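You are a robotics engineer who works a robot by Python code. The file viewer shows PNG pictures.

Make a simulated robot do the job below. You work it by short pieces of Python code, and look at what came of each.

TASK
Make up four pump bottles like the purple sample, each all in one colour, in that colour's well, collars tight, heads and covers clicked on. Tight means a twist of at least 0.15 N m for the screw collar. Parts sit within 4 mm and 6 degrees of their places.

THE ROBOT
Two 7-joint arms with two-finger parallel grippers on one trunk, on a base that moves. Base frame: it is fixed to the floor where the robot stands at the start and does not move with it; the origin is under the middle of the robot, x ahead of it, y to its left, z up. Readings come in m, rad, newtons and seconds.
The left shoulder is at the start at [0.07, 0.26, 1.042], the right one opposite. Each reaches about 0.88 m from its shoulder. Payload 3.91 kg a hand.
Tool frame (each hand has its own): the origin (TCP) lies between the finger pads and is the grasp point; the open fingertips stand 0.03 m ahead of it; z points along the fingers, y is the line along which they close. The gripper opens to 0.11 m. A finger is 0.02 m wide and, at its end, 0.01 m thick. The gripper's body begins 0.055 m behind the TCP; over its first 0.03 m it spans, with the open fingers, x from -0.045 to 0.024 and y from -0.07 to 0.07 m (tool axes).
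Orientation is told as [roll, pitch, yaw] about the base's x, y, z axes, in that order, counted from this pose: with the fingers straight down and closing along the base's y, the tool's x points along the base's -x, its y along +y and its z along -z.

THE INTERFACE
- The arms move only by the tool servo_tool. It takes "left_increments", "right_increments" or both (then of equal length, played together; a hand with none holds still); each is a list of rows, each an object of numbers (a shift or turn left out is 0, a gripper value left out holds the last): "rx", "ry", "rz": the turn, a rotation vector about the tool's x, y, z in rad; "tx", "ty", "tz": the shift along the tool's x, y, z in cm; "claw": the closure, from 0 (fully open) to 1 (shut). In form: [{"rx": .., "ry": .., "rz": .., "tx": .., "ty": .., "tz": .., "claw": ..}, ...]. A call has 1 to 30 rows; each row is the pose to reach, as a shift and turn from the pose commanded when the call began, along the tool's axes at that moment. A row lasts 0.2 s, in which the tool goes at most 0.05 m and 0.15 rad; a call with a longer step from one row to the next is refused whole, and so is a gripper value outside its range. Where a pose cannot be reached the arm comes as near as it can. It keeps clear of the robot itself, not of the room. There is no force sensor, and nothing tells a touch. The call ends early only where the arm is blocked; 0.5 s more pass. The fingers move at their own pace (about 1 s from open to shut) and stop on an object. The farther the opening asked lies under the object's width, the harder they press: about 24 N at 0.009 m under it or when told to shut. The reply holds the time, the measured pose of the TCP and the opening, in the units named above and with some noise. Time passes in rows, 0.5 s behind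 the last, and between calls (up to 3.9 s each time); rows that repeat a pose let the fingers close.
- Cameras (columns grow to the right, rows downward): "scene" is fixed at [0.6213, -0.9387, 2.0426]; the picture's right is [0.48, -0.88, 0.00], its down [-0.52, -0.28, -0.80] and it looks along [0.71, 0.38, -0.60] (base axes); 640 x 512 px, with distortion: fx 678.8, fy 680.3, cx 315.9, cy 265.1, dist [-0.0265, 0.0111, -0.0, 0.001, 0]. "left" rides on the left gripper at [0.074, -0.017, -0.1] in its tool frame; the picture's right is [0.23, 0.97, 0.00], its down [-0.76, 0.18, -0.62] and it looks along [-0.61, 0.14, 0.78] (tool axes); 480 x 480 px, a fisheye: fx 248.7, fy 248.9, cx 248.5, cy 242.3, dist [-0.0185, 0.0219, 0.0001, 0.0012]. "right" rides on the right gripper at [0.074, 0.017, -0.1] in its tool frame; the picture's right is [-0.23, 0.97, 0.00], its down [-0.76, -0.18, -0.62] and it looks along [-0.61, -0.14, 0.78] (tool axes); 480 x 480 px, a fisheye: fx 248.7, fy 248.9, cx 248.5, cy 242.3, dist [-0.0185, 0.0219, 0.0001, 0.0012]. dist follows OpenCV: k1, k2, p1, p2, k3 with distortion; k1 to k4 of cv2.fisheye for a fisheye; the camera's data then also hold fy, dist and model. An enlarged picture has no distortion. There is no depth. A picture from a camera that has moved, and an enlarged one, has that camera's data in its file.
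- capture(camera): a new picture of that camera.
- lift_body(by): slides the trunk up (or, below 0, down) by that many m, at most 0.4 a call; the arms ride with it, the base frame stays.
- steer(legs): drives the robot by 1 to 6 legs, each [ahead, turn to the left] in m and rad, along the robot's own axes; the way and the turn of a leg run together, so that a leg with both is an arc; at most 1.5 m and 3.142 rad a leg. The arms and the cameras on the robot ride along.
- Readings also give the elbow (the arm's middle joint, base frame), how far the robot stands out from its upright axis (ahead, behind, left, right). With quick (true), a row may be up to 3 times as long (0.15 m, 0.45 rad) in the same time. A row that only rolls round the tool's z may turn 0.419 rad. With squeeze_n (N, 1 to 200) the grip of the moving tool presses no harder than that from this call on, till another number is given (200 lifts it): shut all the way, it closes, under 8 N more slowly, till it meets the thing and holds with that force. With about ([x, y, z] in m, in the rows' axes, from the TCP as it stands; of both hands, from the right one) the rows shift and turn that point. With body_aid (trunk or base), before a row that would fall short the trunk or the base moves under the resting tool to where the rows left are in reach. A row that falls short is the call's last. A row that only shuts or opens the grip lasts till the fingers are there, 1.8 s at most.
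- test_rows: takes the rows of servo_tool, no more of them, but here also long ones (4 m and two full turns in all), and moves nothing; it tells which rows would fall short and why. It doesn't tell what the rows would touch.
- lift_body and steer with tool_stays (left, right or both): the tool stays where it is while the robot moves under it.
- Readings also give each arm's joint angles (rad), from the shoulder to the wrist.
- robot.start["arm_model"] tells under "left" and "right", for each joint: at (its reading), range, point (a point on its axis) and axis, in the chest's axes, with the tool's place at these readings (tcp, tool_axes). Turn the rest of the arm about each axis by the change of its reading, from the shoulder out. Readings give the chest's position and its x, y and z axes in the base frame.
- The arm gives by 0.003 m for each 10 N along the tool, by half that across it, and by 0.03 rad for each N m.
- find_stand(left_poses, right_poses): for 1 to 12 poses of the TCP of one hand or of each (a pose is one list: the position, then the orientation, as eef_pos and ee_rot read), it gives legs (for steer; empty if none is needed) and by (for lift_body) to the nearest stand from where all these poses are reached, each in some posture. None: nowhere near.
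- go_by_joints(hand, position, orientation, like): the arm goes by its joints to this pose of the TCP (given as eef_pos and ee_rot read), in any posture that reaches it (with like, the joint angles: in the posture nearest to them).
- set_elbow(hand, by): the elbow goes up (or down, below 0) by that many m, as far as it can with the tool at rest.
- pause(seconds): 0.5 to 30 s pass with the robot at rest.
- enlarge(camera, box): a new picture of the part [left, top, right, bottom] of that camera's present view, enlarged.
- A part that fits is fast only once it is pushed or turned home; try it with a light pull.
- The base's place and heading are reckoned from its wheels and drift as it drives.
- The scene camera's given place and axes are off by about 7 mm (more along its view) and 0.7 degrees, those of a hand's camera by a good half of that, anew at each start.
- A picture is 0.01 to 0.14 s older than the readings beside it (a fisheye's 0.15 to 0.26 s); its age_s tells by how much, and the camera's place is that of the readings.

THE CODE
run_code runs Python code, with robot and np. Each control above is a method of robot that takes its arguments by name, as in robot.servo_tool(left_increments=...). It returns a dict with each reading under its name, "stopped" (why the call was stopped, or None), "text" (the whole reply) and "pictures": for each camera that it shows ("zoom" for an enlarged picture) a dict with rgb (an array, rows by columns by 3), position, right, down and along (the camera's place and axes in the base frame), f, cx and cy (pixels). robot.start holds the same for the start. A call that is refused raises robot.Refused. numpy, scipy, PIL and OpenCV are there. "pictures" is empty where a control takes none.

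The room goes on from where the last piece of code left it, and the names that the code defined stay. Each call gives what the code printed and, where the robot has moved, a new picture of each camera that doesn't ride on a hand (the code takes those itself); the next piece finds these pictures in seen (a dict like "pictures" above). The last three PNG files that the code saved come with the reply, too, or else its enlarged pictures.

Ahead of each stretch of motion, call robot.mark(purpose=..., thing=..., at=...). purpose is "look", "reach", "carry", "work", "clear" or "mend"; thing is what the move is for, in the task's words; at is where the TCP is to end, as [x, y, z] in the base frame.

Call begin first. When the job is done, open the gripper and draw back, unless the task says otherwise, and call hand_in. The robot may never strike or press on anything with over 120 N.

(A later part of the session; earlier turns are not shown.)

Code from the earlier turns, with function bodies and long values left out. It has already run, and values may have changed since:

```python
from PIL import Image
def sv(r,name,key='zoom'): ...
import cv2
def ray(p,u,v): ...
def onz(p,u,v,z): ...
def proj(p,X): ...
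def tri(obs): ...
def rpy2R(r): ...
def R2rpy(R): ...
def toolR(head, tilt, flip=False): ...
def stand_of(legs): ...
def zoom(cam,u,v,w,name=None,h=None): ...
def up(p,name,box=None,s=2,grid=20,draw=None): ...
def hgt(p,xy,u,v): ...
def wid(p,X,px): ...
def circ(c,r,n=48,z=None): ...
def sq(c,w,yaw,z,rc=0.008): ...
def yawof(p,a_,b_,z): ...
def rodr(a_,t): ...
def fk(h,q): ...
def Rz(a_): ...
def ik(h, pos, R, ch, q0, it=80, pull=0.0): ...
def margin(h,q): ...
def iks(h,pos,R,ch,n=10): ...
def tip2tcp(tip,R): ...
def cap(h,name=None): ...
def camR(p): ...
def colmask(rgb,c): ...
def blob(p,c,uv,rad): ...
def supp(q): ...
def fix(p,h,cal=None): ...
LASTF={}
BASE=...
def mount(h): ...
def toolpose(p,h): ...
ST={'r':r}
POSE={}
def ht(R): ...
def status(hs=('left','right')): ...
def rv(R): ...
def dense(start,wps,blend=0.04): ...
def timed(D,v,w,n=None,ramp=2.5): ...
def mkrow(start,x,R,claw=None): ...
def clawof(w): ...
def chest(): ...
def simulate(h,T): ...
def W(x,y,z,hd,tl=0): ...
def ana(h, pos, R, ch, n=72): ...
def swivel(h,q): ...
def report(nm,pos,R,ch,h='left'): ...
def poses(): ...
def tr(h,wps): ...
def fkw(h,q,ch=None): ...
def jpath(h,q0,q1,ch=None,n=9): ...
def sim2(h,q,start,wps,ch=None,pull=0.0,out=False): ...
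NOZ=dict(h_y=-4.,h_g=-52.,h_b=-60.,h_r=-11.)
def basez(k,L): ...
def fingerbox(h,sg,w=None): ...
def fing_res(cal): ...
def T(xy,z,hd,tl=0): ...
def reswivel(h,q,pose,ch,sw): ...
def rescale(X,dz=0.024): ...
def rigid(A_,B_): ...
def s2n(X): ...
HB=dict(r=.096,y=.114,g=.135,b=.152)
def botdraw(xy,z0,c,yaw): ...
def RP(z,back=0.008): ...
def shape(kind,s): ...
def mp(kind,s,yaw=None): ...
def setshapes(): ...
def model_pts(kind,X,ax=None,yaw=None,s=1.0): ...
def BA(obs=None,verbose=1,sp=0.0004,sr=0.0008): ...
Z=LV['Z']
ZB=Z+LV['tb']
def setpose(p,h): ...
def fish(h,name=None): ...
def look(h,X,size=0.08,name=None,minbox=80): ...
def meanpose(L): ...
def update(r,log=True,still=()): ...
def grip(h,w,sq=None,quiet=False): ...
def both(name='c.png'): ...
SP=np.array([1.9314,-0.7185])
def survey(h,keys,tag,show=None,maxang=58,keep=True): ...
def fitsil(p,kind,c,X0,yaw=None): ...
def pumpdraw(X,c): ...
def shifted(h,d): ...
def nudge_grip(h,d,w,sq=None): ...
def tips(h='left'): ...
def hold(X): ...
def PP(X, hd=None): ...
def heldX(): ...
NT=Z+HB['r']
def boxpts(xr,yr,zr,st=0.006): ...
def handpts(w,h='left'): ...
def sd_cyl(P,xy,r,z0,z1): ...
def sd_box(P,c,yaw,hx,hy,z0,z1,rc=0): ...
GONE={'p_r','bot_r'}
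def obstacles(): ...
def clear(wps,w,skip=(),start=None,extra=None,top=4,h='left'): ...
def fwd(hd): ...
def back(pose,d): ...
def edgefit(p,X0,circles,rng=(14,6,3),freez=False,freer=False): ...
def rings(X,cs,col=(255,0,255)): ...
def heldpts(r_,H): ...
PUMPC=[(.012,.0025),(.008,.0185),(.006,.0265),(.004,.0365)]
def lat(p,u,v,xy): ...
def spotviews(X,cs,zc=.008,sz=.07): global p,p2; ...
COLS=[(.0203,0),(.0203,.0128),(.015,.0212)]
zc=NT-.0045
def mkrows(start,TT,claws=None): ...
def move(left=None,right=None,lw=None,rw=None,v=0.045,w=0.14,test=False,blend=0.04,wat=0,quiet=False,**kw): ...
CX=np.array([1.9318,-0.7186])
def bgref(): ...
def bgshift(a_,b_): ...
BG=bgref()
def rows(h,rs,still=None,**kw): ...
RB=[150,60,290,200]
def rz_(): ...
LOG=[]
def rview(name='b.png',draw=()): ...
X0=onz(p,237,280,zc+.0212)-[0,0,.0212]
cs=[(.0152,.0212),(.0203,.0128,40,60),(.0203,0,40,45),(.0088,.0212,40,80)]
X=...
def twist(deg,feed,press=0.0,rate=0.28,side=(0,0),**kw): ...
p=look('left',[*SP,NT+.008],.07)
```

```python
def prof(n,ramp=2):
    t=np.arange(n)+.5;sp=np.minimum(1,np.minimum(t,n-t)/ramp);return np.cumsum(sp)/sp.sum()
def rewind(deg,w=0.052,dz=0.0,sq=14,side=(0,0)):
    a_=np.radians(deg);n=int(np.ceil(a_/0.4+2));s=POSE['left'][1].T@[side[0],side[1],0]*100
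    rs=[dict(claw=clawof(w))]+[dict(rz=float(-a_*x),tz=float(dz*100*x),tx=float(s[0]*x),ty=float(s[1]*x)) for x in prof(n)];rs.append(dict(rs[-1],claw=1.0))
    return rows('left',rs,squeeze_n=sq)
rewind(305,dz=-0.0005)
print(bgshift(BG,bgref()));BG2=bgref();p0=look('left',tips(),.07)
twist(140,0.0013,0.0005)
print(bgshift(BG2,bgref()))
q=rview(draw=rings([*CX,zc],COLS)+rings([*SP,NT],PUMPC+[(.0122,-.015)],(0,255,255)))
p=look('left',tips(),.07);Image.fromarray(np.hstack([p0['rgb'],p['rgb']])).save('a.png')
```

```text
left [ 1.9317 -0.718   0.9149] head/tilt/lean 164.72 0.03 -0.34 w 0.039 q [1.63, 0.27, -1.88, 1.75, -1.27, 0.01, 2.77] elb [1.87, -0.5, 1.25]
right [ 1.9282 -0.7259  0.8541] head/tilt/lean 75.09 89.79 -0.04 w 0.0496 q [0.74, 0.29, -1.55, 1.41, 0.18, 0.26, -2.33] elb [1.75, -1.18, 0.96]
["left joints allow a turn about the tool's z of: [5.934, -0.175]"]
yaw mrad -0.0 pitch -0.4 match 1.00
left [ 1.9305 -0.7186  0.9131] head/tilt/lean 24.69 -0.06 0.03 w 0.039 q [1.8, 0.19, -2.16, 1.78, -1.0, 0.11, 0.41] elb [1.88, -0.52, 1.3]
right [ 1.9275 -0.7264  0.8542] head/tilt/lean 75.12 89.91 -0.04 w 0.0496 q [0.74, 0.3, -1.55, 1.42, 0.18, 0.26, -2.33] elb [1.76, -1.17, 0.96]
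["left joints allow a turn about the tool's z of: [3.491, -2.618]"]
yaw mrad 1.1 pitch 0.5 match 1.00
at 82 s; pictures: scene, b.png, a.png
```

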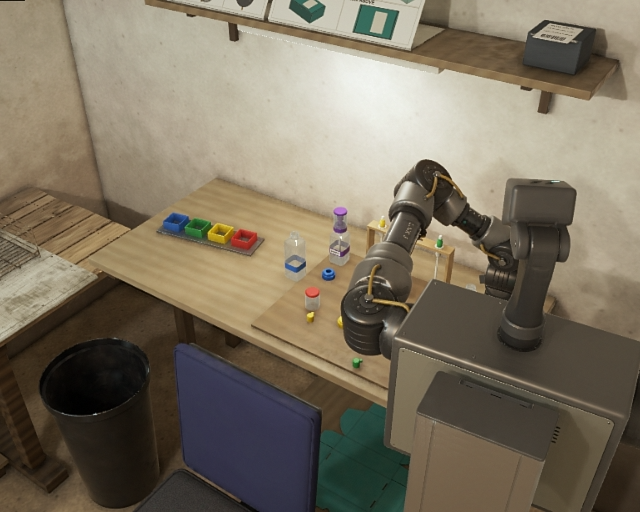

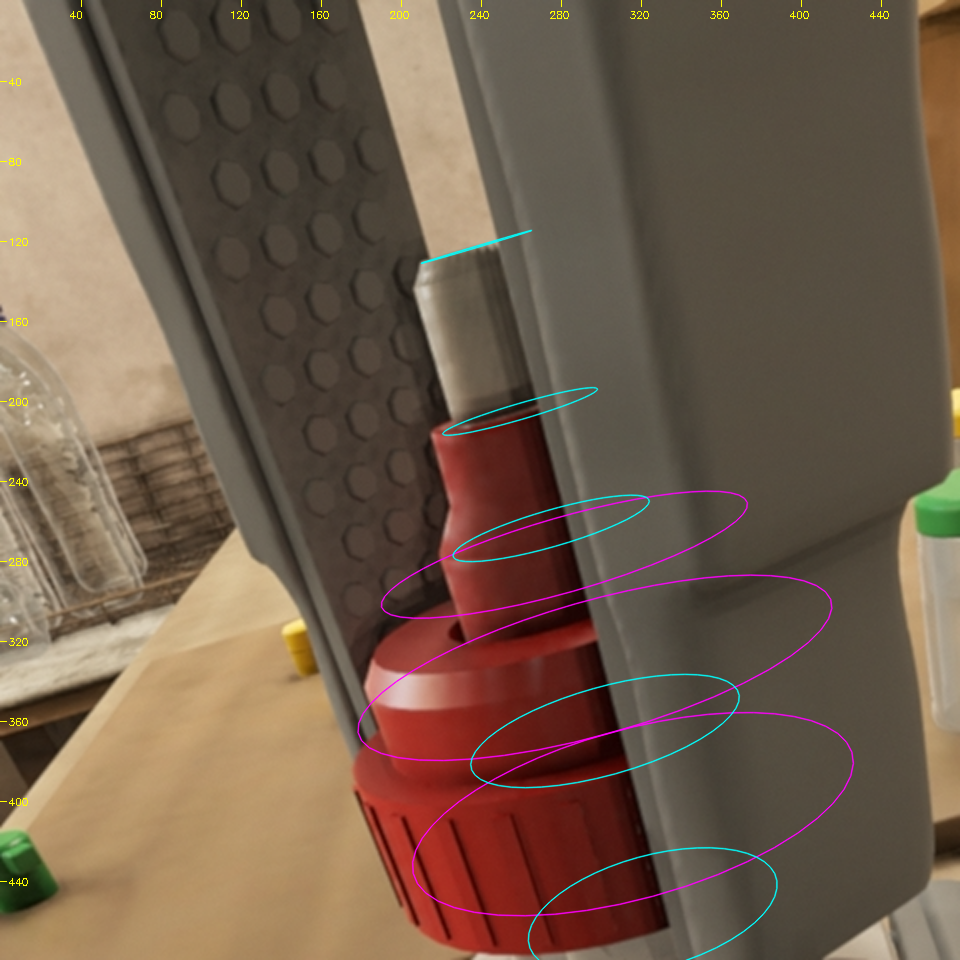

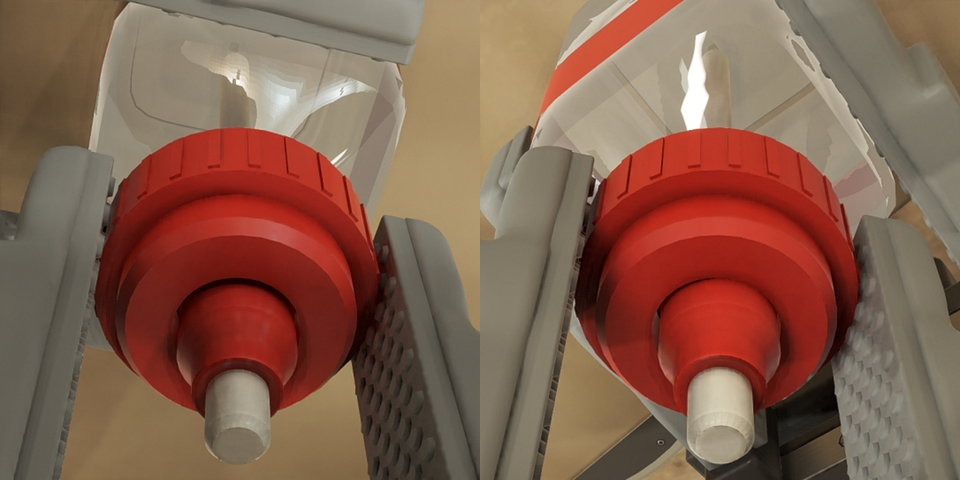

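```python
twist(170,0.0012,0.0)
print(bgshift(BG2,bgref()))
q=rview(draw=rings([*CX,zc],COLS))
p1=look('left',tips(),.07);Image.fromarray(np.hstack([p['rgb'],p1['rgb']])).save('a.png')
```

```text
left [ 1.9316 -0.7181  0.9124] head/tilt/lean -145.17 0.08 -0.12 w 0.039 q [1.84, 0.17, -2.23, 1.79, -0.92, 0.13, -2.53] elb [1.87, -0.53, 1.31]
right [ 1.9279 -0.726   0.8542] head/tilt/lean 74.99 89.81 -0.11 w 0.0496 q [0.74, 0.3, -1.55, 1.42, 0.18, 0.26, -2.33] elb [1.76, -1.18, 0.96]
["left joints allow a turn about the tool's z of: [0.524, -5.585]"]
yaw mrad -1.0 pitch -1.0 match 1.00
at 85 s; pictures: scene, b.png, a.png
```

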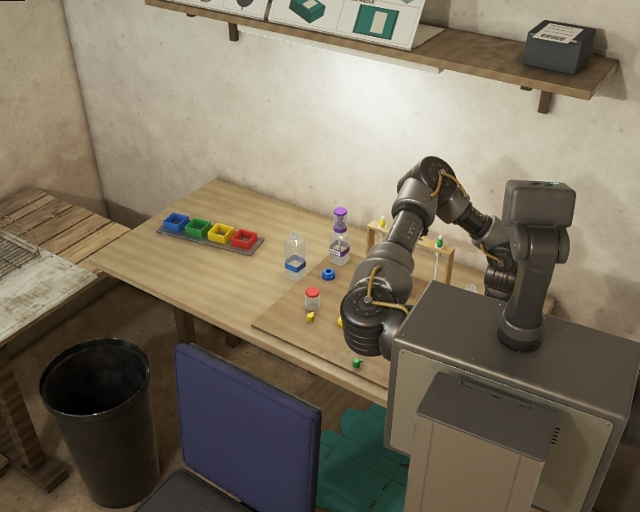

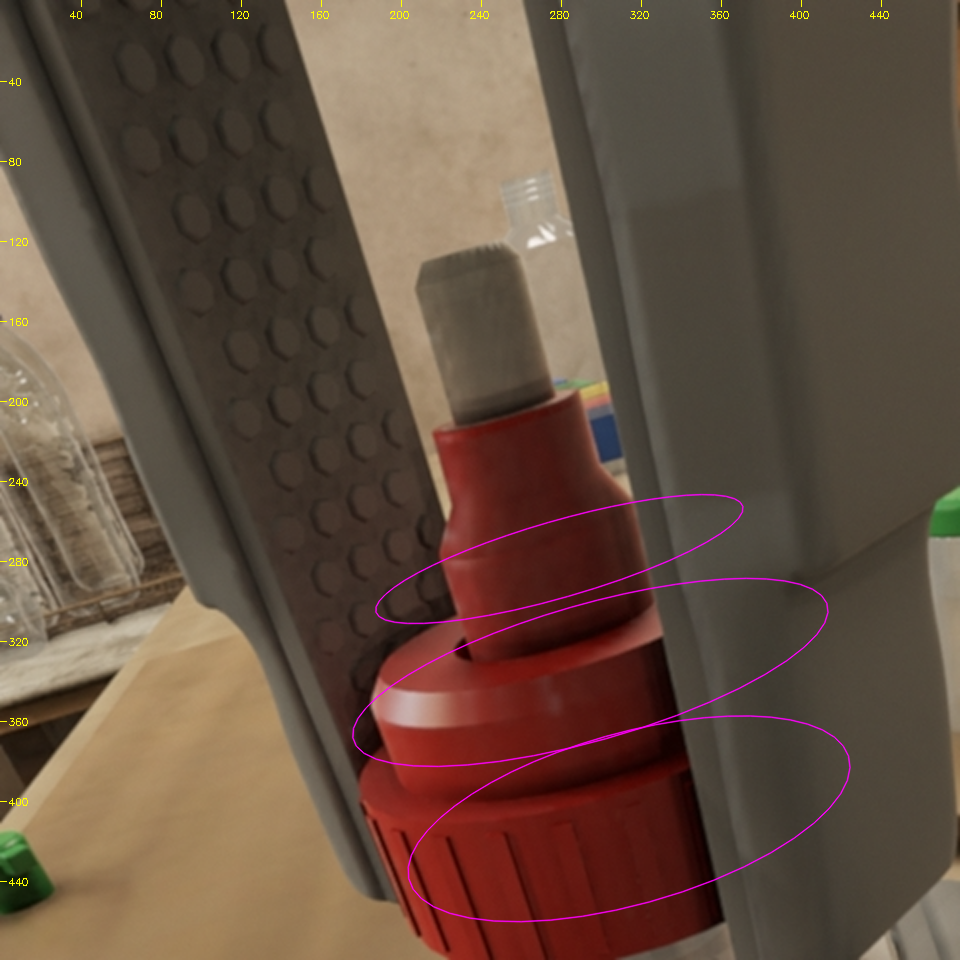

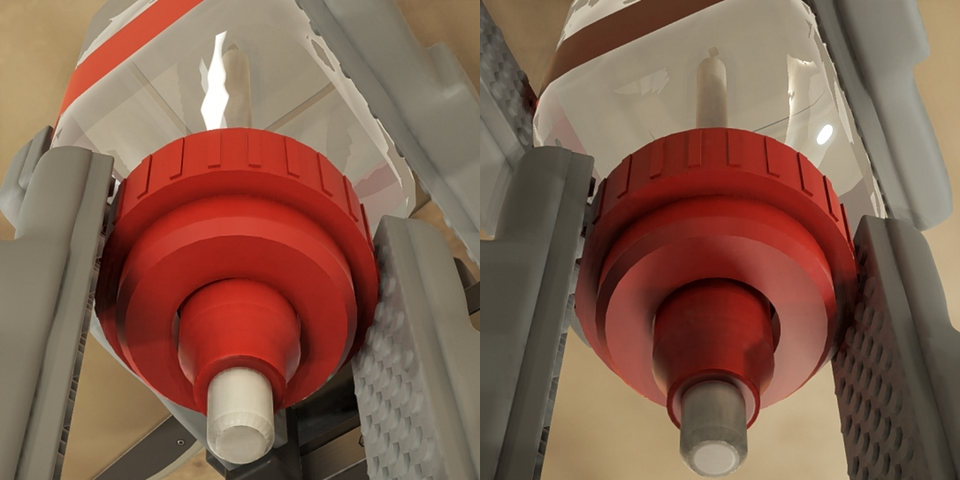

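```python
rewind(305,dz=-0.0005)
print(bgshift(BG,bgref()));BG2=bgref();p0=look('left',tips(),.07)
twist(140,0.0008,0.0)
print(bgshift(BG2,bgref()))
q=rview(draw=rings([*CX,zc],COLS))
p=look('left',tips(),.07);Image.fromarray(np.hstack([p0['rgb'],p['rgb']])).save('a.png')
```

```text
left [ 1.9318 -0.7189  0.9118] head/tilt/lean 159.81 -0.12 -0.17 w 0.038 q [1.68, 0.26, -1.95, 1.76, -1.2, 0.04, 2.71] elb [1.88, -0.51, 1.26]
right [ 1.9277 -0.7263  0.8542] head/tilt/lean 75.11 89.91 -0.08 w 0.0496 q [0.74, 0.3, -1.55, 1.43, 0.18, 0.26, -2.33] elb [1.76, -1.18, 0.96]
["left joints allow a turn about the tool's z of: [5.934, -0.349]"]
yaw mrad -0.2 pitch -0.3 match 1.00
left [ 1.9318 -0.7175  0.9118] head/tilt/lean 19.93 0.05 0.23 w 0.0393 q [1.83, 0.17, -2.23, 1.79, -0.92, 0.12, 0.35] elb [1.87, -0.53, 1.31]
right [ 1.9289 -0.7258  0.8553] head/tilt/lean 74.84 89.81 0.08 w 0.0496 q [0.74, 0.3, -1.55, 1.42, 0.18, 0.26, -2.34] elb [1.75, -1.17, 0.96]
["left joints allow a turn about the tool's z of: [3.491, -2.793]"]
yaw mrad -1.9 pitch 1.3 match 0.99
at 93 s; pictures: scene, b.png, a.png
```

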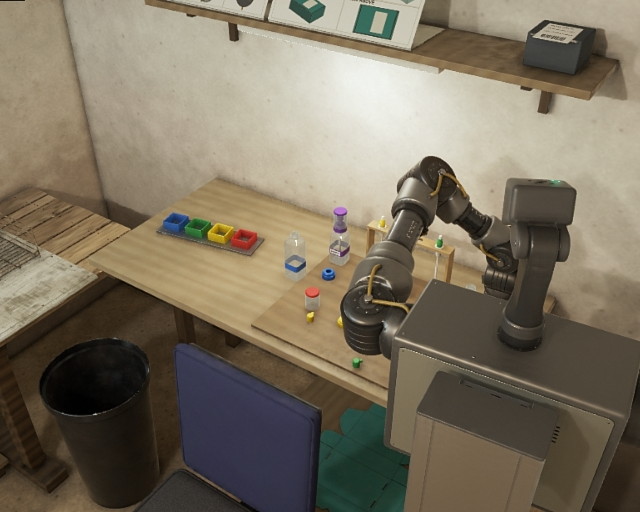

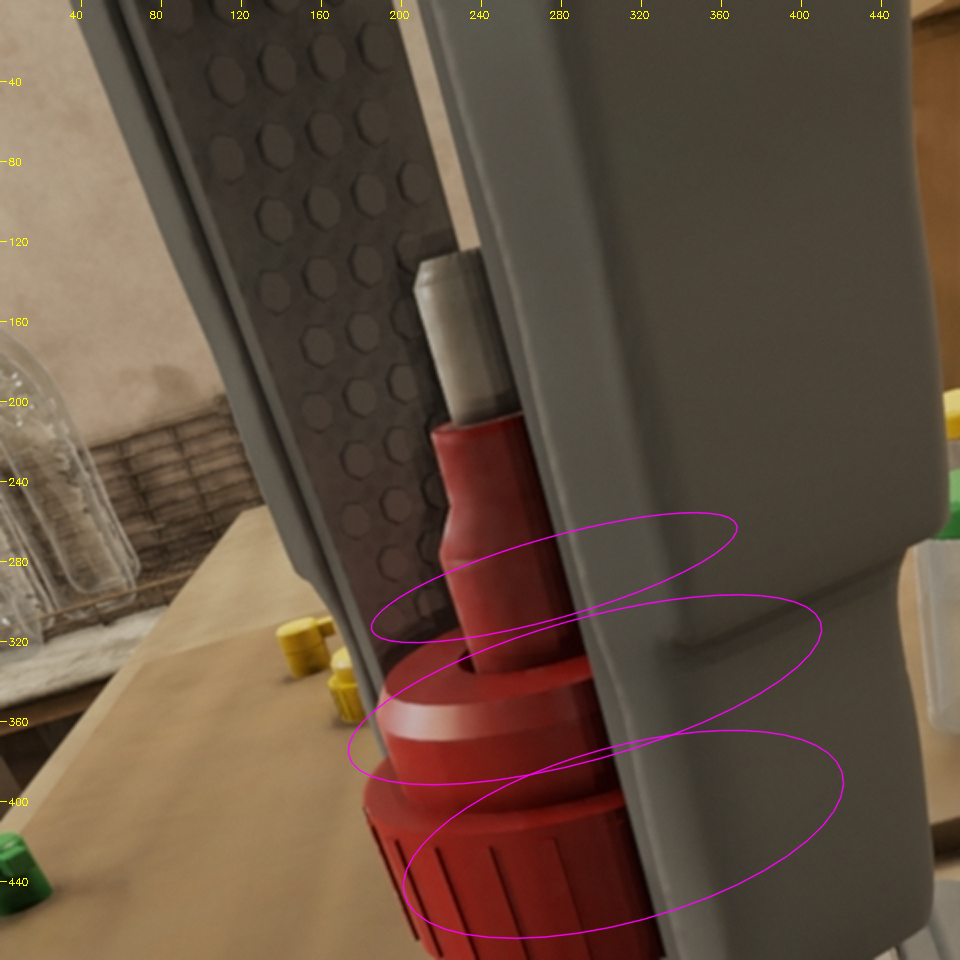

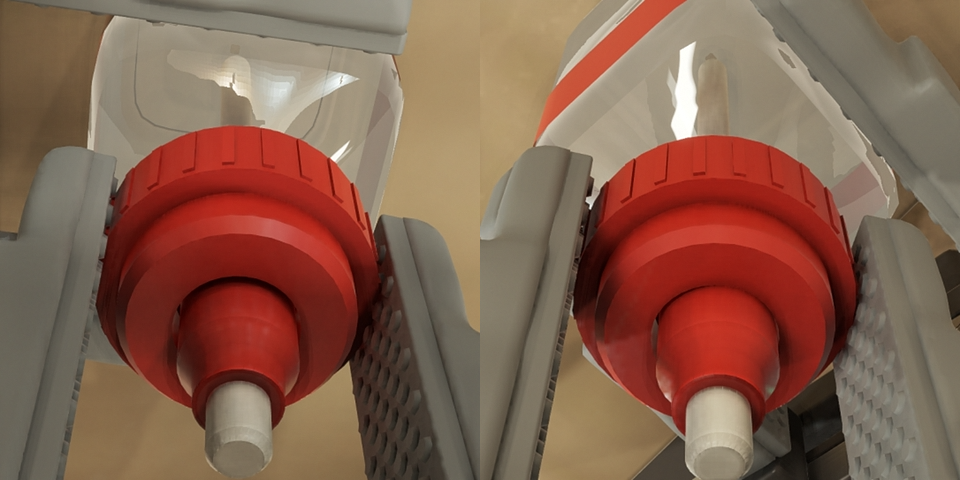

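```python
RB2=[185,140,275,230]
def ribs(): return robot.enlarge(camera='right',box=RB2)['pictures']['zoom']
ra=ribs();BG3=bgref()
rows('left',[dict(claw=1.0,rz=float(x)) for x in (0.03,0.1,0.2,0.3,0.39)],squeeze_n=20)
print(bgshift(BG2,bgref()),bgshift(BG3,bgref()))
rb=ribs();p1=look('left',tips(),.07)
Image.fromarray(np.vstack([np.hstack([ra['rgb'],rb['rgb']]),np.hstack([p['rgb'],p1['rgb']])])).save('a.png')
```

```text
left [ 1.9305 -0.7183  0.912 ] head/tilt/lean -2.22 0.14 0.34 w 0.0397 q [1.83, 0.18, -2.22, 1.8, -0.93, 0.12, -0.04] elb [1.87, -0.53, 1.31]
right [ 1.9288 -0.725   0.8546] head/tilt/lean 74.42 89.83 -0.04 w 0.0496 q [0.74, 0.3, -1.55, 1.42, 0.18, 0.25, -2.34] elb [1.75, -1.18, 0.96]
["left joints allow a turn about the tool's z of: [2.967, -3.142]"]
yaw mrad -8.5 pitch -0.6 match 0.99 yaw mrad -6.6 pitch -1.7 match 1.00
at 95 s; pictures: scene, a.png
```

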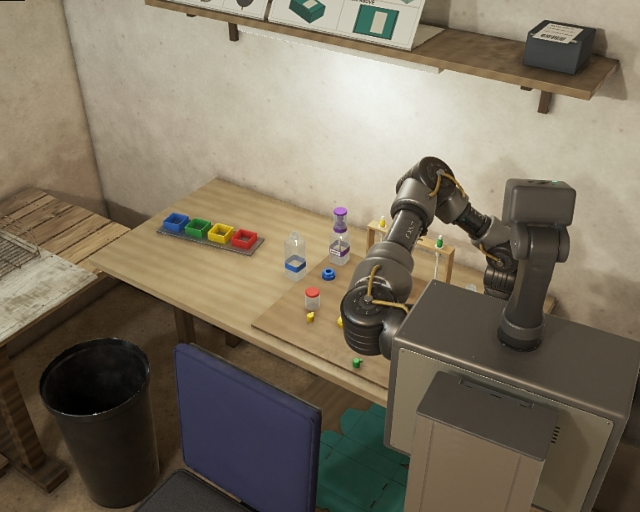

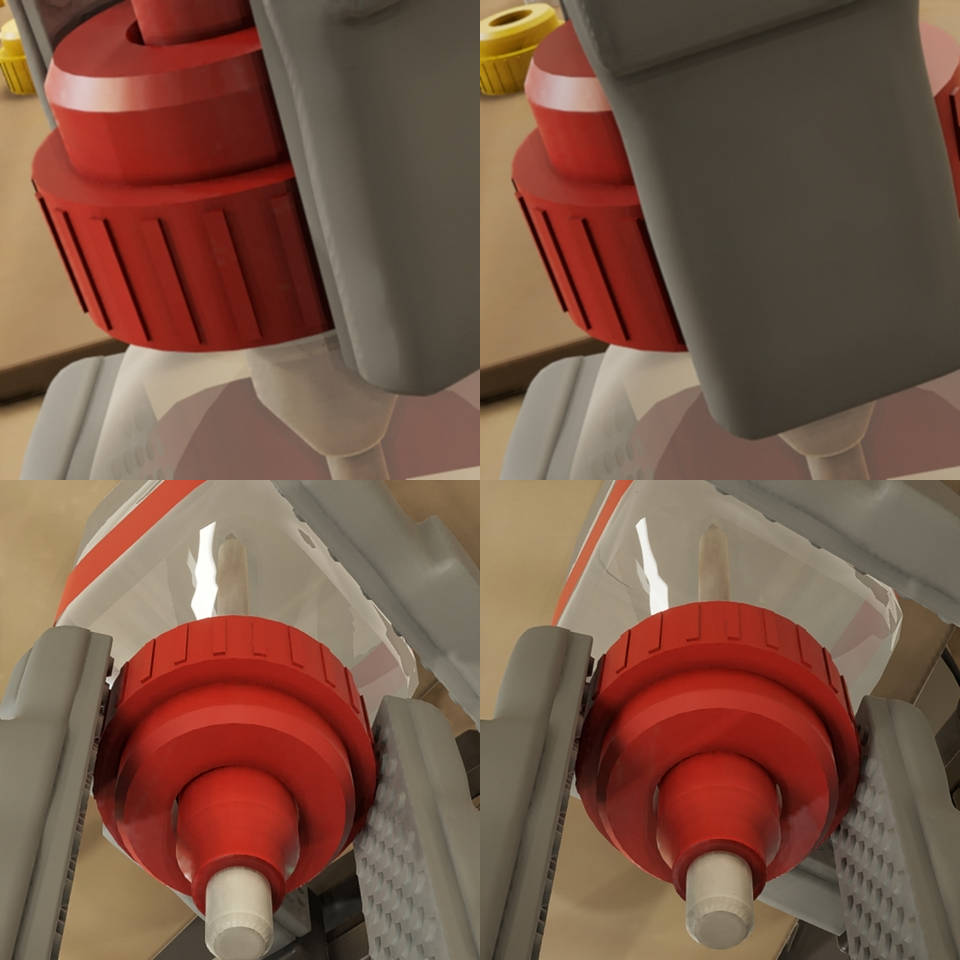

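```python
robot.mark(purpose='clear',thing='red collar',at=list(POSE['left'][0]))
grip('left',0.05,quiet=True)
k='h_r';X=BASE[k];hd=NOZ[k]
wl=[T(CX,NT+.055,-4),T(X,.90,hd),T(X,X[2]+.042,hd)]
print(clear(wl,.05,(k,)))
robot.mark(purpose='reach',thing='red head',at=list(wl[-1][0]))
move(left=wl,lw=0.036,wat=.4)
o=survey('left',[k,'h_b'],'L11','a.png',62)
q=rview();both()
```

```text
[('other', 18), ('board', 32), ('table', 42), ('cov_b', 50)]
left n 9 err mm [ 0.4  0.4 -0.3] deg [ 0.36  0.16 -0.06]
left [ 1.8073 -0.5854  0.8704] head/tilt/lean -8.58 -0.21 -0.33 w 0.0365 q [1.67, 0.59, -2.17, 2.27, -1.1, -0.27, -0.13] elb [1.83, -0.39, 1.24]
h_r [ 1.809  -0.5845] d [2.1 1.2] grow -1.3 med 0.31 rad 66 
h_b [ 1.9183 -0.5064] d [-1.2 -0.7] grow -1.4 med 0.12 rad 42
at 97 s; pictures: scene, a.png, b.png, c.png
```

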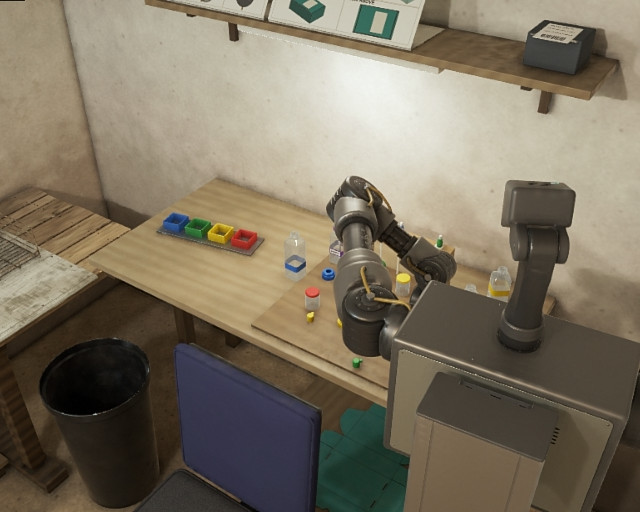

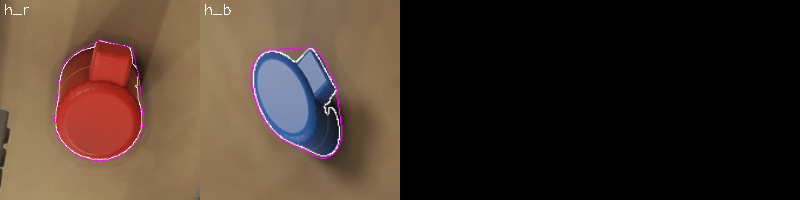

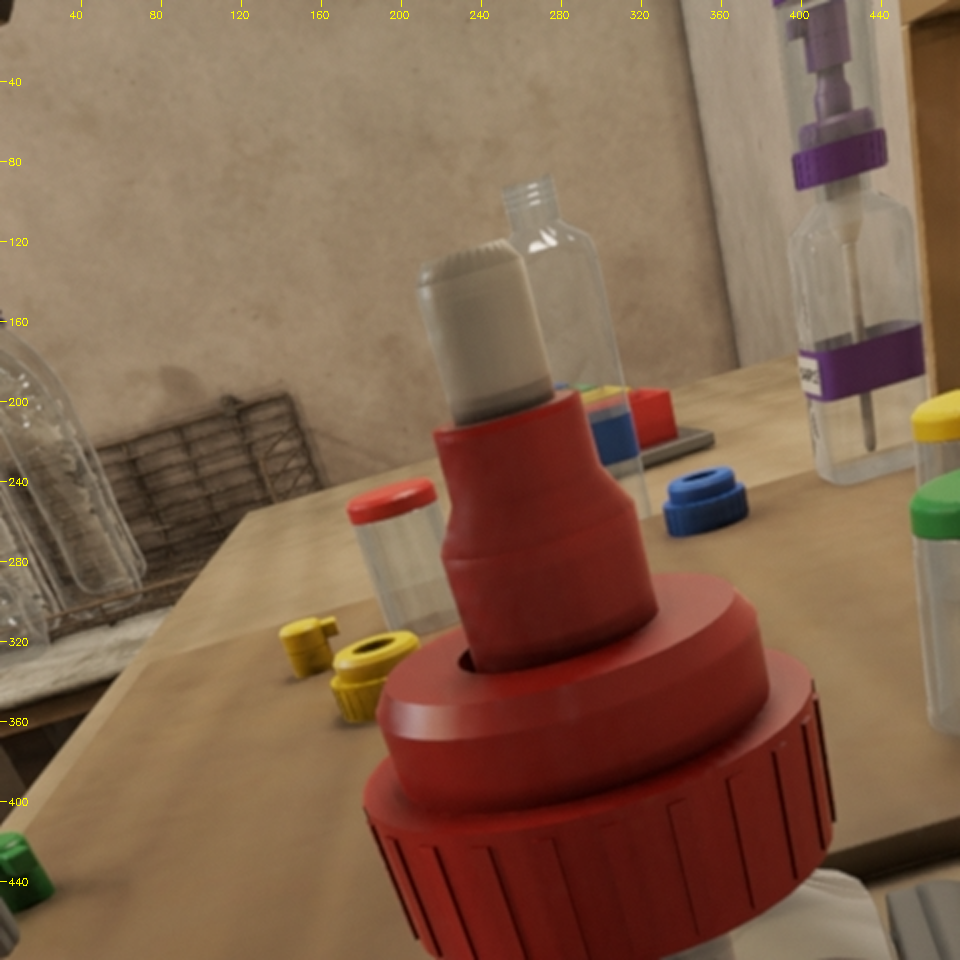

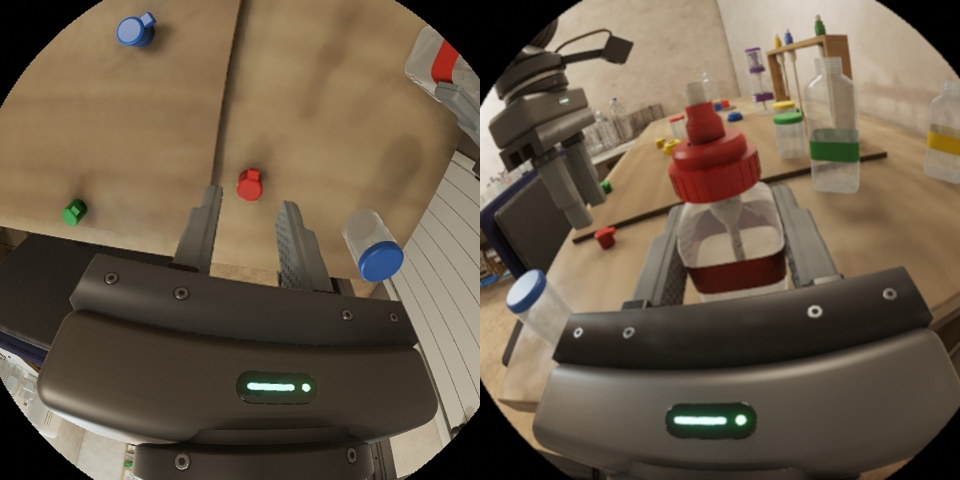

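```python
X=o['h_r'];f=LASTF['left'];e1,e2=onz(f,236,10,ZB),onz(f,212,180,ZB);u=(e2-e1)[:2]/np.linalg.norm((e2-e1)[:2]);print(e1,e2,'gap',abs(np.cross(np.r_[u,0],np.r_[(X-e1)[:2],0])[2]))
move(left=[T(X,X[2]+.0045,hd)],lw=0.029,v=.02)
p=look('left',X+[0,0,.012],.05);HC=[(.0094,.0005),(.0094,.0186),(.0079,.02)]
o=survey('left',[k],'L12',None,62);print('rel',POSE['left'][1].T@(o[k]-POSE['left'][0]))
up(p,'a.png',s=1.5,grid=40,draw=rings(o[k],HC))
p2=look('right',X+[0,0,.012],.06);up(p2,'b.png',s=1.5,grid=40,draw=[(fingerbox('left',s_),(0,255,0)) for s_ in(1,-1)]+rings(o[k],HC))
```

```text
[ 1.932  -0.5663  0.8084] [ 1.8112 -0.5562  0.8084] gap 0.02840441748775001
left n 5 err mm [ 0.9  0.9 -0.6] deg [-0.03 -0.05 -0.11]
left [ 1.8099 -0.5836  0.8326] head/tilt/lean -8.63 0.05 0.03 w 0.0294 q [1.57, 0.6, -2.18, 2.19, -1.05, -0.34, -0.22] elb [1.83, -0.38, 1.21]
h_r [ 1.8095 -0.5851] d [2.6 0.7] grow -0.5 med 0.30 rad 67 
rel [-0.0002  0.0015  0.0339]
at 99 s; pictures: scene, a.png, b.png
```

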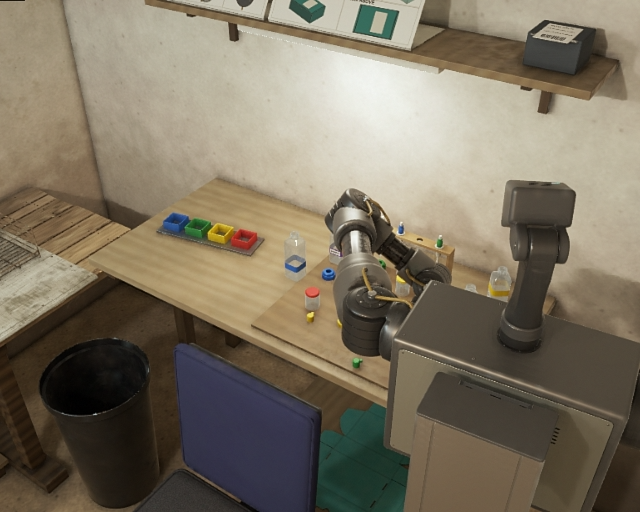

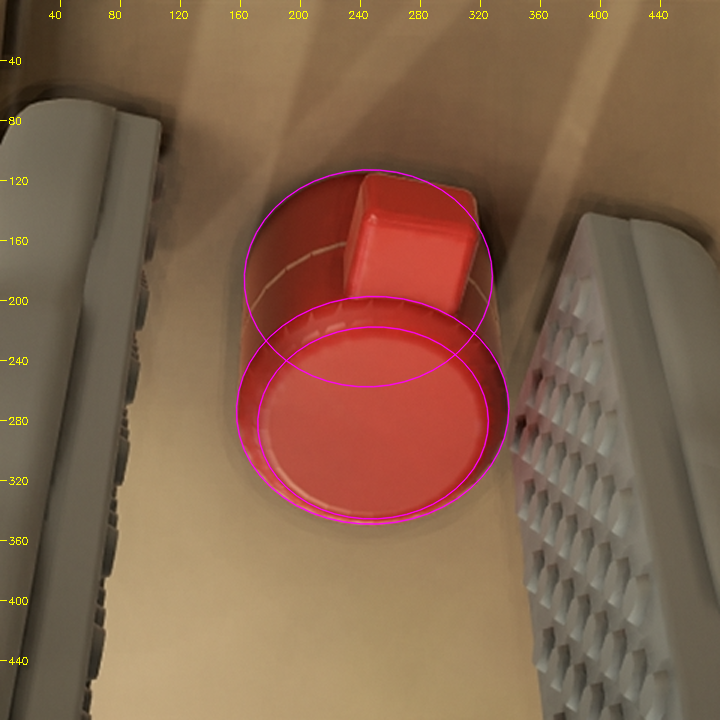

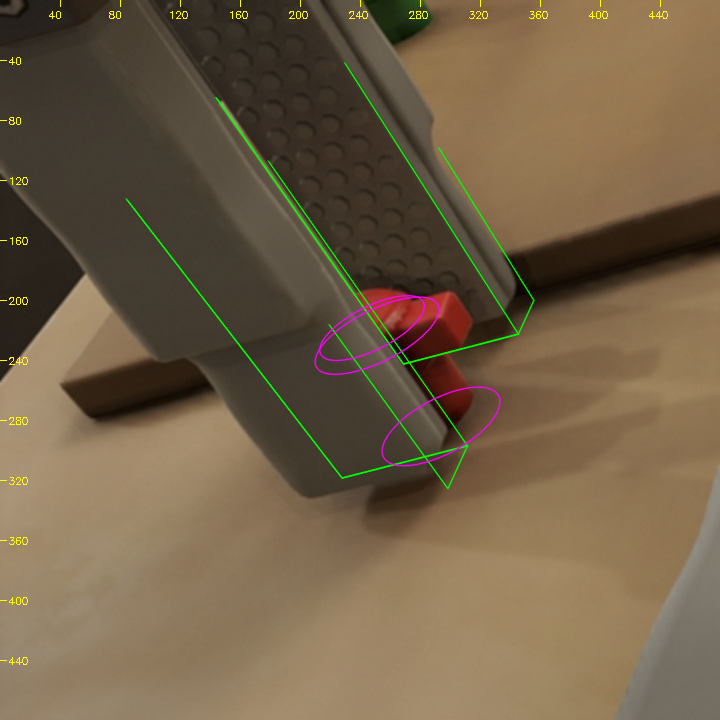

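```python
nudge_grip('left',POSE['left'][1]@[0,.001,0],0,200)
p=look('left',o[k]+[0,0,.012],.05);X,m_,_=edgefit(p,np.r_[tips()[:2],Z],[(.0076,.02,hd+180,110),(.0094,.0186,hd+180,60)],rng=(12,5,3));print(X,m_);hold(X);GONE.add(k)
STEM=NT+.0362
wl=[PP(X+[0,0,.06]),PP([1.86,-.64,STEM+.02],-12),PP([*CX,STEM+.022],-15),PP([*CX,STEM+.007],-15)]
robot.mark(purpose='carry',thing='red head',at=list(wl[-1][0]))
move(left=wl,blend=.03)
X=heldX()
p=look('left',X,.06);up(p,'a.png',s=1.5,grid=40,draw=rings(X,HC)+rings([*CX,NT],PUMPC[1:]+[(.0152,.0105),(.0203,.002)],(0,255,255)))
q=rview(draw=rings(X,HC)+rings([*CX,NT],PUMPC[1:],(0,255,255)))
```

```text
left [ 1.809  -0.5861  0.8326] head/tilt/lean -8.65 0.05 0.1 w 0.0181 q [1.57, 0.59, -2.18, 2.19, -1.05, -0.34, -0.22] elb [1.83, -0.38, 1.21]
[ 1.8077 -0.5868  0.7987] 0.0
held at [-0.0012  0.0009  0.0339]
left n 9 err mm [-0.   1.2 -0.7] deg [-0.34  0.   -0.09]
left [ 1.9332 -0.7168  0.9707] head/tilt/lean -15.09 0.13 0.43 w 0.018 q [1.86, 0.25, -2.02, 1.82, -1.13, 0.18, -0.29] elb [1.87, -0.51, 1.32]
at 102 s; pictures: scene, a.png, b.png
```

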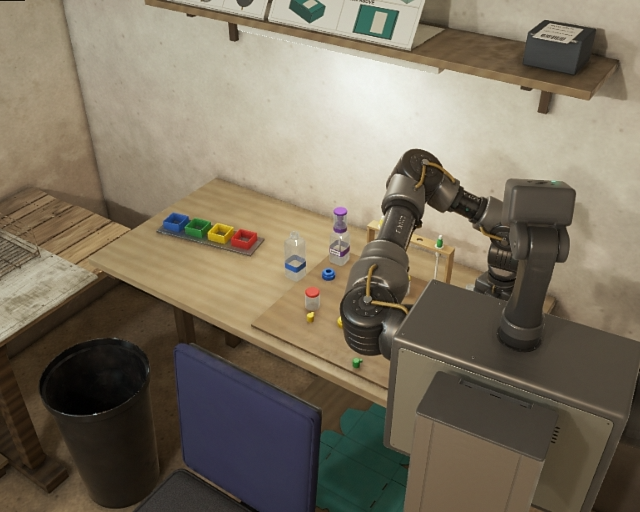

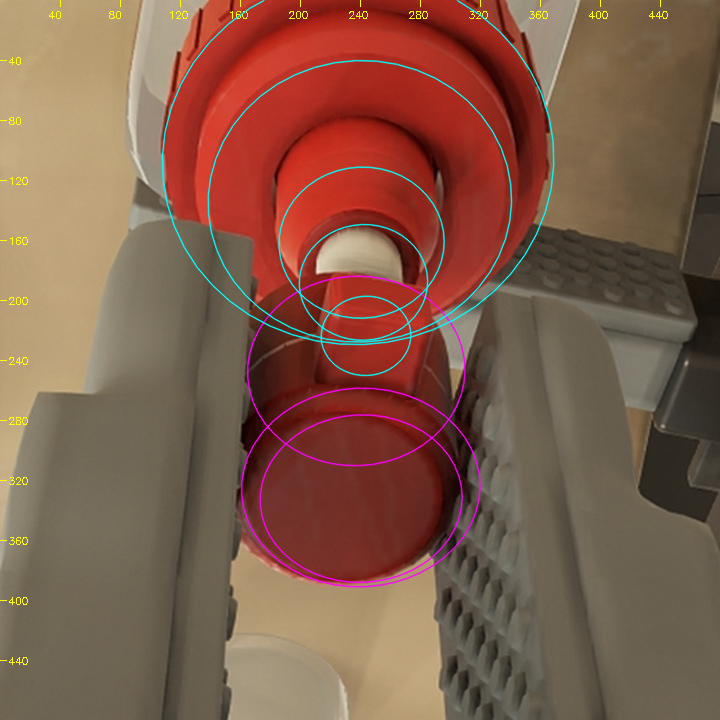

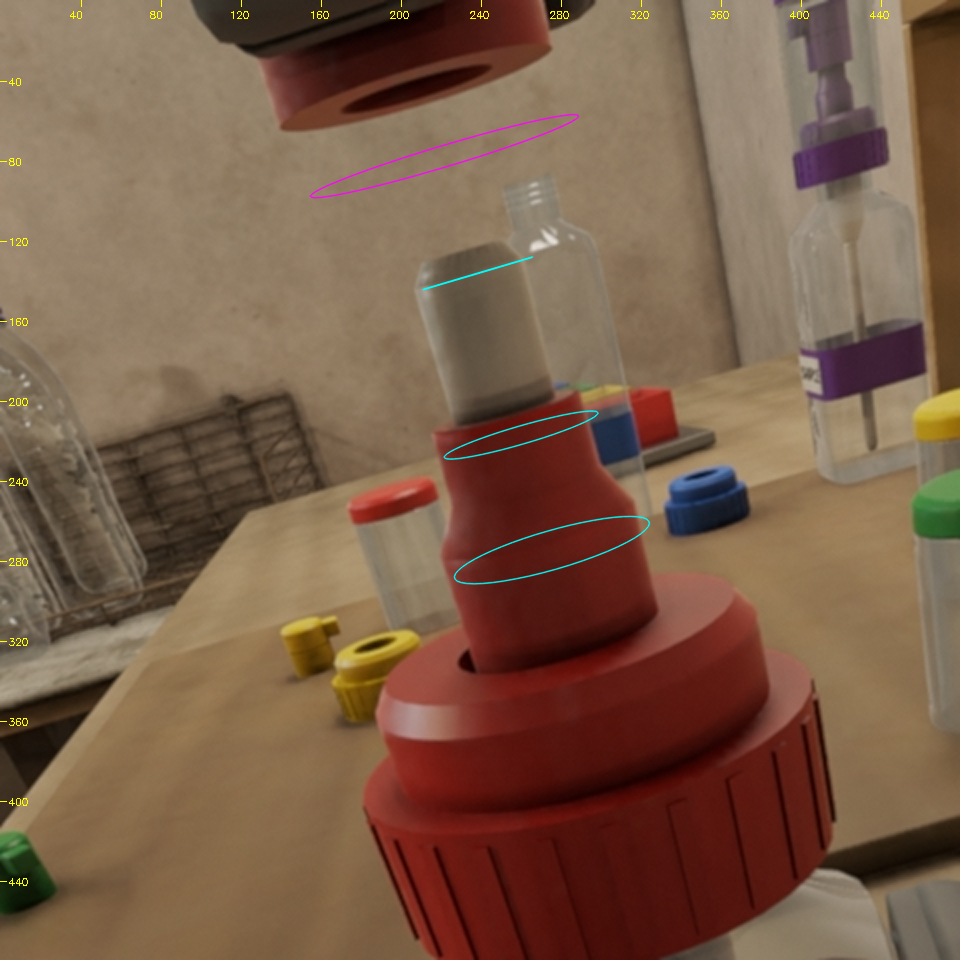

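```python
print('head',lat(q,208,44,CX),'stem top',lat(q,233,126,CX),'stem base',lat(q,251,207,CX))
zt=X[2]+.02
Hh=onz(p,236,333,zt);print('head',Hh,POSE['left'][1].T@(Hh-POSE['left'][0]))
for dz_ in(0,-.003):
    S1,m_,_=edgefit(p,[*CX,NT+dz_],[(.008,.0105,-15,70),(.006,.0265,-15,80),(.0041,.0265,-15,70),(.0152,.0105,-15,110)],rng=(12,5,3));print(S1,POSE['left'][1].T@(S1-Hh))
```

```text
head (-0.7, 0.9409) stem top (-0.4, 0.9321) stem base (-0.9, 0.9223)
head [ 1.9319 -0.7171  0.9568] [-0.0012  0.0005  0.0139]
[ 1.9332 -0.7181  0.8943] [0.0014 0.0001 0.0625]
[ 1.9318 -0.7182  0.8913] [0.0001 0.0006 0.0655]
at 102 s; pictures: none, as the robot has not moved
```

```python
robot.mark(purpose='work',thing='red head',at=list(POSE['left'][0]-[0,0,.02]))
def push(zs,side=(0,0),**kw):
    return rows('left',[dict(tx=side[0]*100,ty=side[1]*100,tz=float(z*100)) for z in zs],**kw)
z0=POSE['left'][0][2];BG=bgref()
push([.002,.006,.010,.014,.018,.021,.023,.024],side=(.0003,.0005))
print('went down',z0-POSE['left'][0][2],bgshift(BG,bgref()))
q=rview();p=look('left',heldX(),.06);up(p,'a.png',s=1.5,grid=40,draw=rings(heldX(),HC))
```

```text
left [ 1.933  -0.7187  0.9527] head/tilt/lean -15.12 0.1 0.4 w 0.018 q [1.82, 0.24, -2.03, 1.8, -1.12, 0.15, -0.3] elb [1.87, -0.51, 1.31]
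right [ 1.9274 -0.7265  0.8555] head/tilt/lean 74.99 89.78 -0.05 w 0.0496 q [0.74, 0.3, -1.55, 1.42, 0.18, 0.26, -2.33] elb [1.76, -1.18, 0.96]
["left joints allow a turn about the tool's z of: [2.793, -3.316]"]
went down 0.0180192510524414 yaw mrad -0.0 pitch -1.8 match 1.00
at 104 s; pictures: scene, b.png, a.png
```

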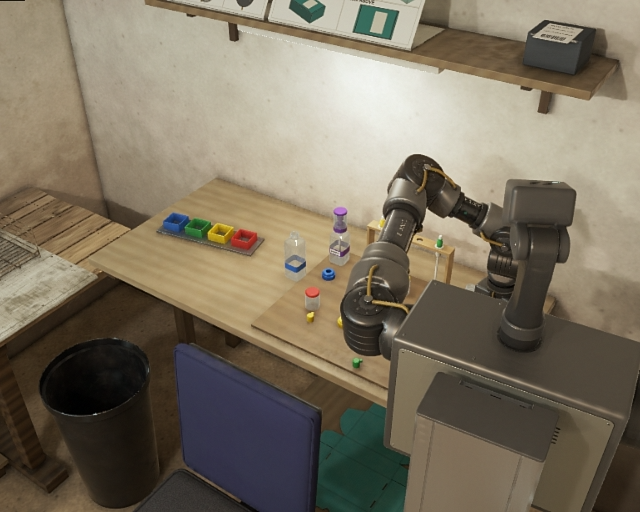

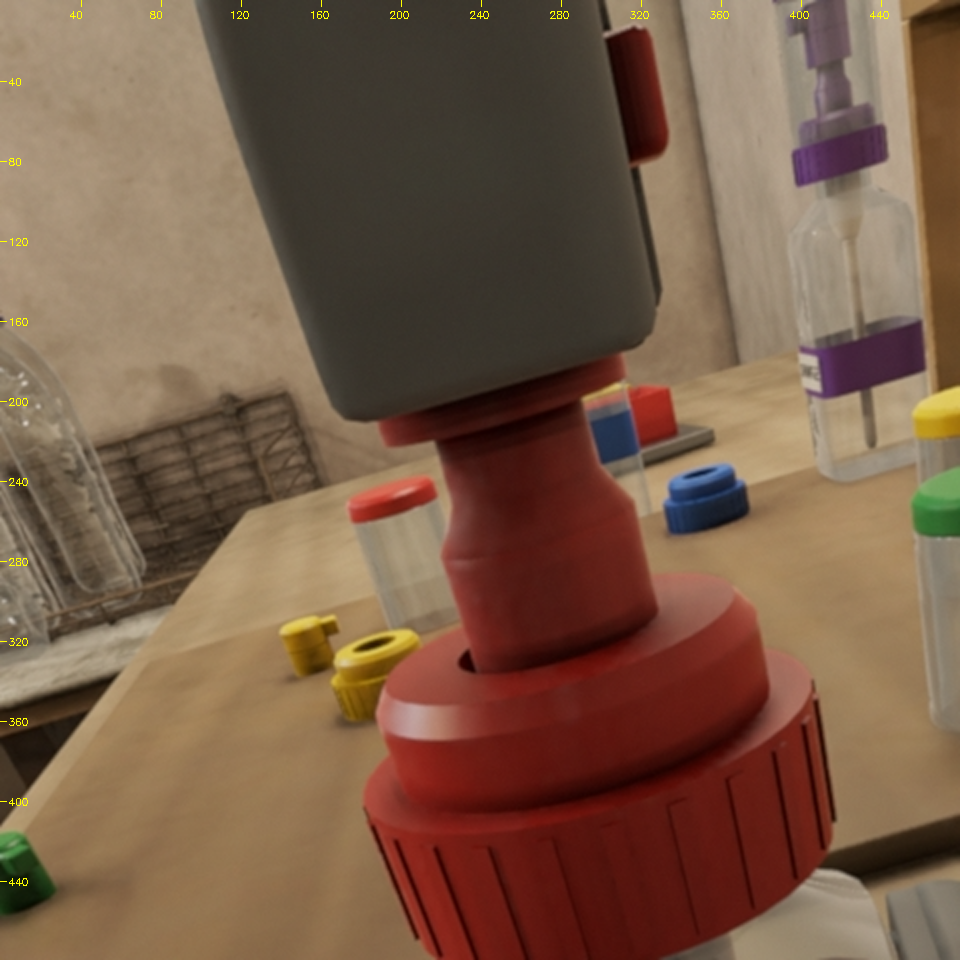

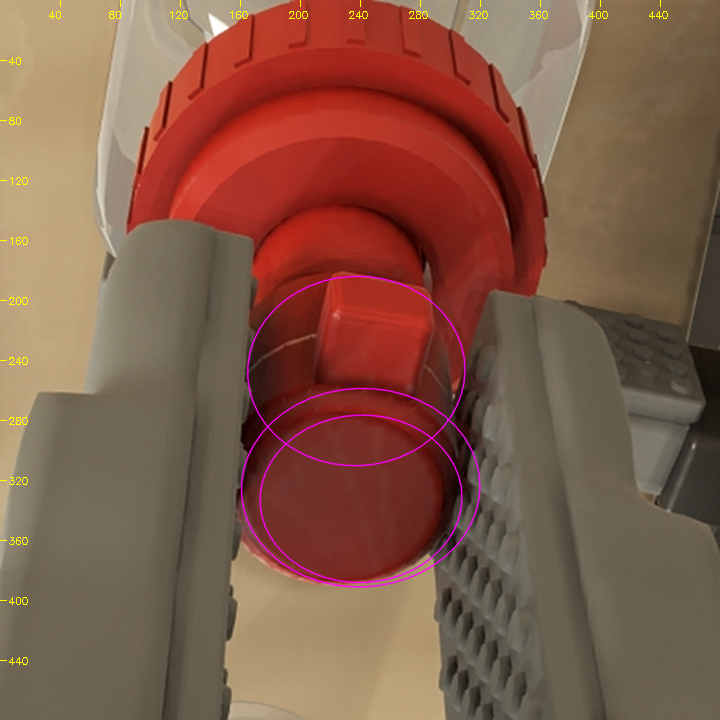

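```python
z1=POSE['left'][0][2]
push([-.003,-.006,-.008])
print('went up',POSE['left'][0][2]-z1,bgshift(BG,bgref()))
q=rview()
```

```text
left [ 1.934  -0.7184  0.9555] head/tilt/lean -15.11 0.02 0.35 w 0.018 q [1.83, 0.24, -2.03, 1.8, -1.13, 0.16, -0.3] elb [1.87, -0.51, 1.31]
right [ 1.9292 -0.725   0.8563] head/tilt/lean 75.08 89.77 -0.1 w 0.0496 q [0.75, 0.3, -1.55, 1.42, 0.17, 0.26, -2.33] elb [1.76, -1.17, 0.96]
["left joints allow a turn about the tool's z of: [2.793, -3.316]"]
went up 0.0028138448838852526 yaw mrad 0.2 pitch -0.2 match 0.98
at 105 s; pictures: scene, b.png
```

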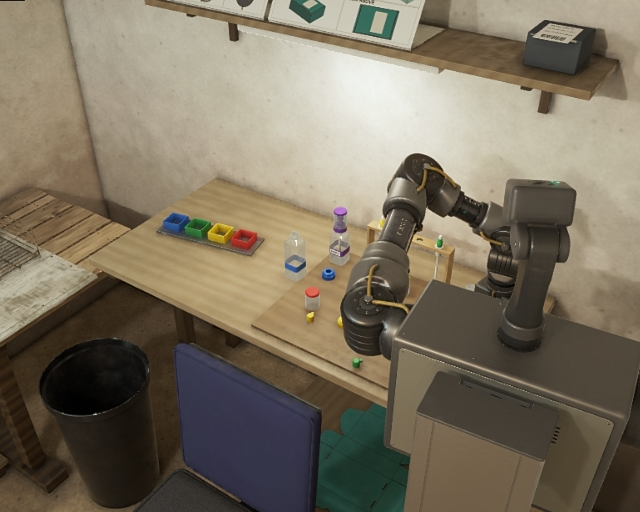

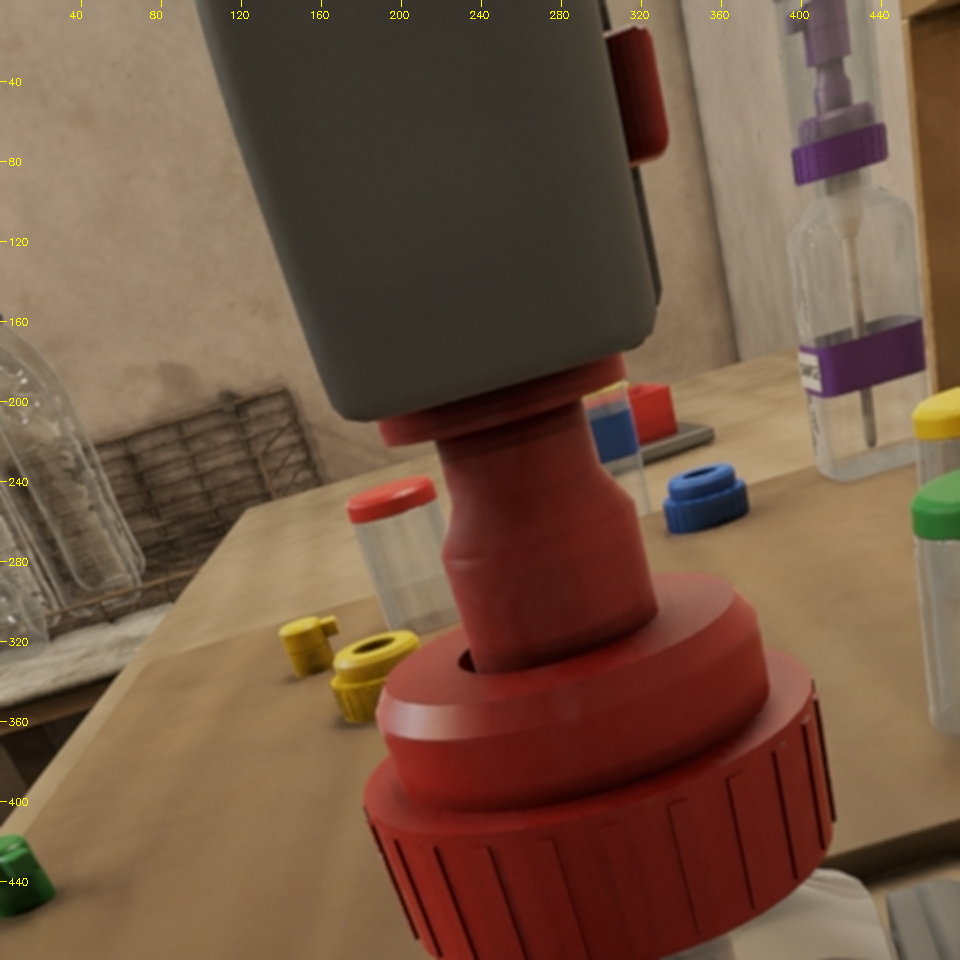

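```python
RELAY=dict(r=np.array([1.945,-0.03]),b=np.array([1.85,-0.035]),y=np.array([1.86,-0.20]))
k='cov_r';X=BASE[k];q0=np.array(ST['r']['left_joint angles'])
for tl in (20,30,40):
  for c in 'rb':
    nt=Z+HB[c];zt=nt+.002+.02
    wl=[T(CX,.975,-10),T([1.93,-.40],.96,15,tl),T(X,X[2]+.075,35,tl),T(X,X[2]+.02,35,tl)]
    q1,e1=sim2('left',q0,POSE['left'],wl)
    w2=[T(X,X[2]+.10,35,tl),T([1.93,-.55],zt+.065,0,tl),T(CX,zt+.065,-15,tl),T(CX,zt,-15,tl)];q2,e2=sim2('left',q1,wl[-1],w2)
    w3=[T(CX+[.02,.08],zt+.04,-5,tl),T([1.95,-.3],zt+.05,30,tl),T(RELAY[c],zt+.03,45,tl),T(RELAY[c],zt,45,tl)];q3,e3=sim2('left',q2,w2[-1],w3)
    print(tl,c,q1.round(2),round(e1,3),q2.round(2),round(e2,3),q3.round(2),round(e3,3))
```

```text
20 r [ 1.72  1.2  -2.29  1.55 -0.79 -0.22 -0.63] 0.0 [ 1.8   0.31 -2.04  2.1  -1.08 -0.36 -0.1 ] 0.0 [ 1.77  1.13 -2.32  0.79 -0.89  0.27 -0.96] 0.0
20 b [ 1.72  1.2  -2.29  1.55 -0.79 -0.22 -0.63] 0.0 [ 1.93  0.33 -1.98  2.15 -1.13 -0.22 -0.05] 0.0 [ 2.26  1.47 -2.29  1.18 -1.25 -0.09 -1.1 ] 0.0
30 r [ 1.68  1.27 -2.3   1.68 -0.65 -0.47 -0.64] 0.0 [ 1.77  0.31 -2.07  2.21 -1.11 -0.63  0.01] 0.0 [ 1.84  1.28 -2.29  1.09 -0.77 -0.05 -0.9 ] 0.0
30 b [ 1.68  1.27 -2.3   1.68 -0.65 -0.47 -0.64] 0.0 [ 1.91  0.32 -2.    2.28 -1.16 -0.48  0.07] 0.0 [ 2.28  1.63 -2.2   1.4  -1.18 -0.32 -1.08] 0.0
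40 r [ 1.6   1.31 -2.3   1.77 -0.44 -0.7  -0.73] 0.0 [ 1.73  0.26 -2.13  2.29 -1.18 -0.91  0.16] 0.0 [ 1.85  1.38 -2.29  1.29 -0.61 -0.28 -0.89] 0.0
40 b [ 1.6   1.31 -2.3   1.77 -0.44 -0.7  -0.73] 0.0 [ 2.12  0.08 -2.44  2.37 -0.76 -0.77  0.22] 0.0 [ 2.67  1.85 -2.37  1.55 -1.18 -0.6  -1.22] 0.0
at 105 s; pictures: none, as the robot has not moved
```

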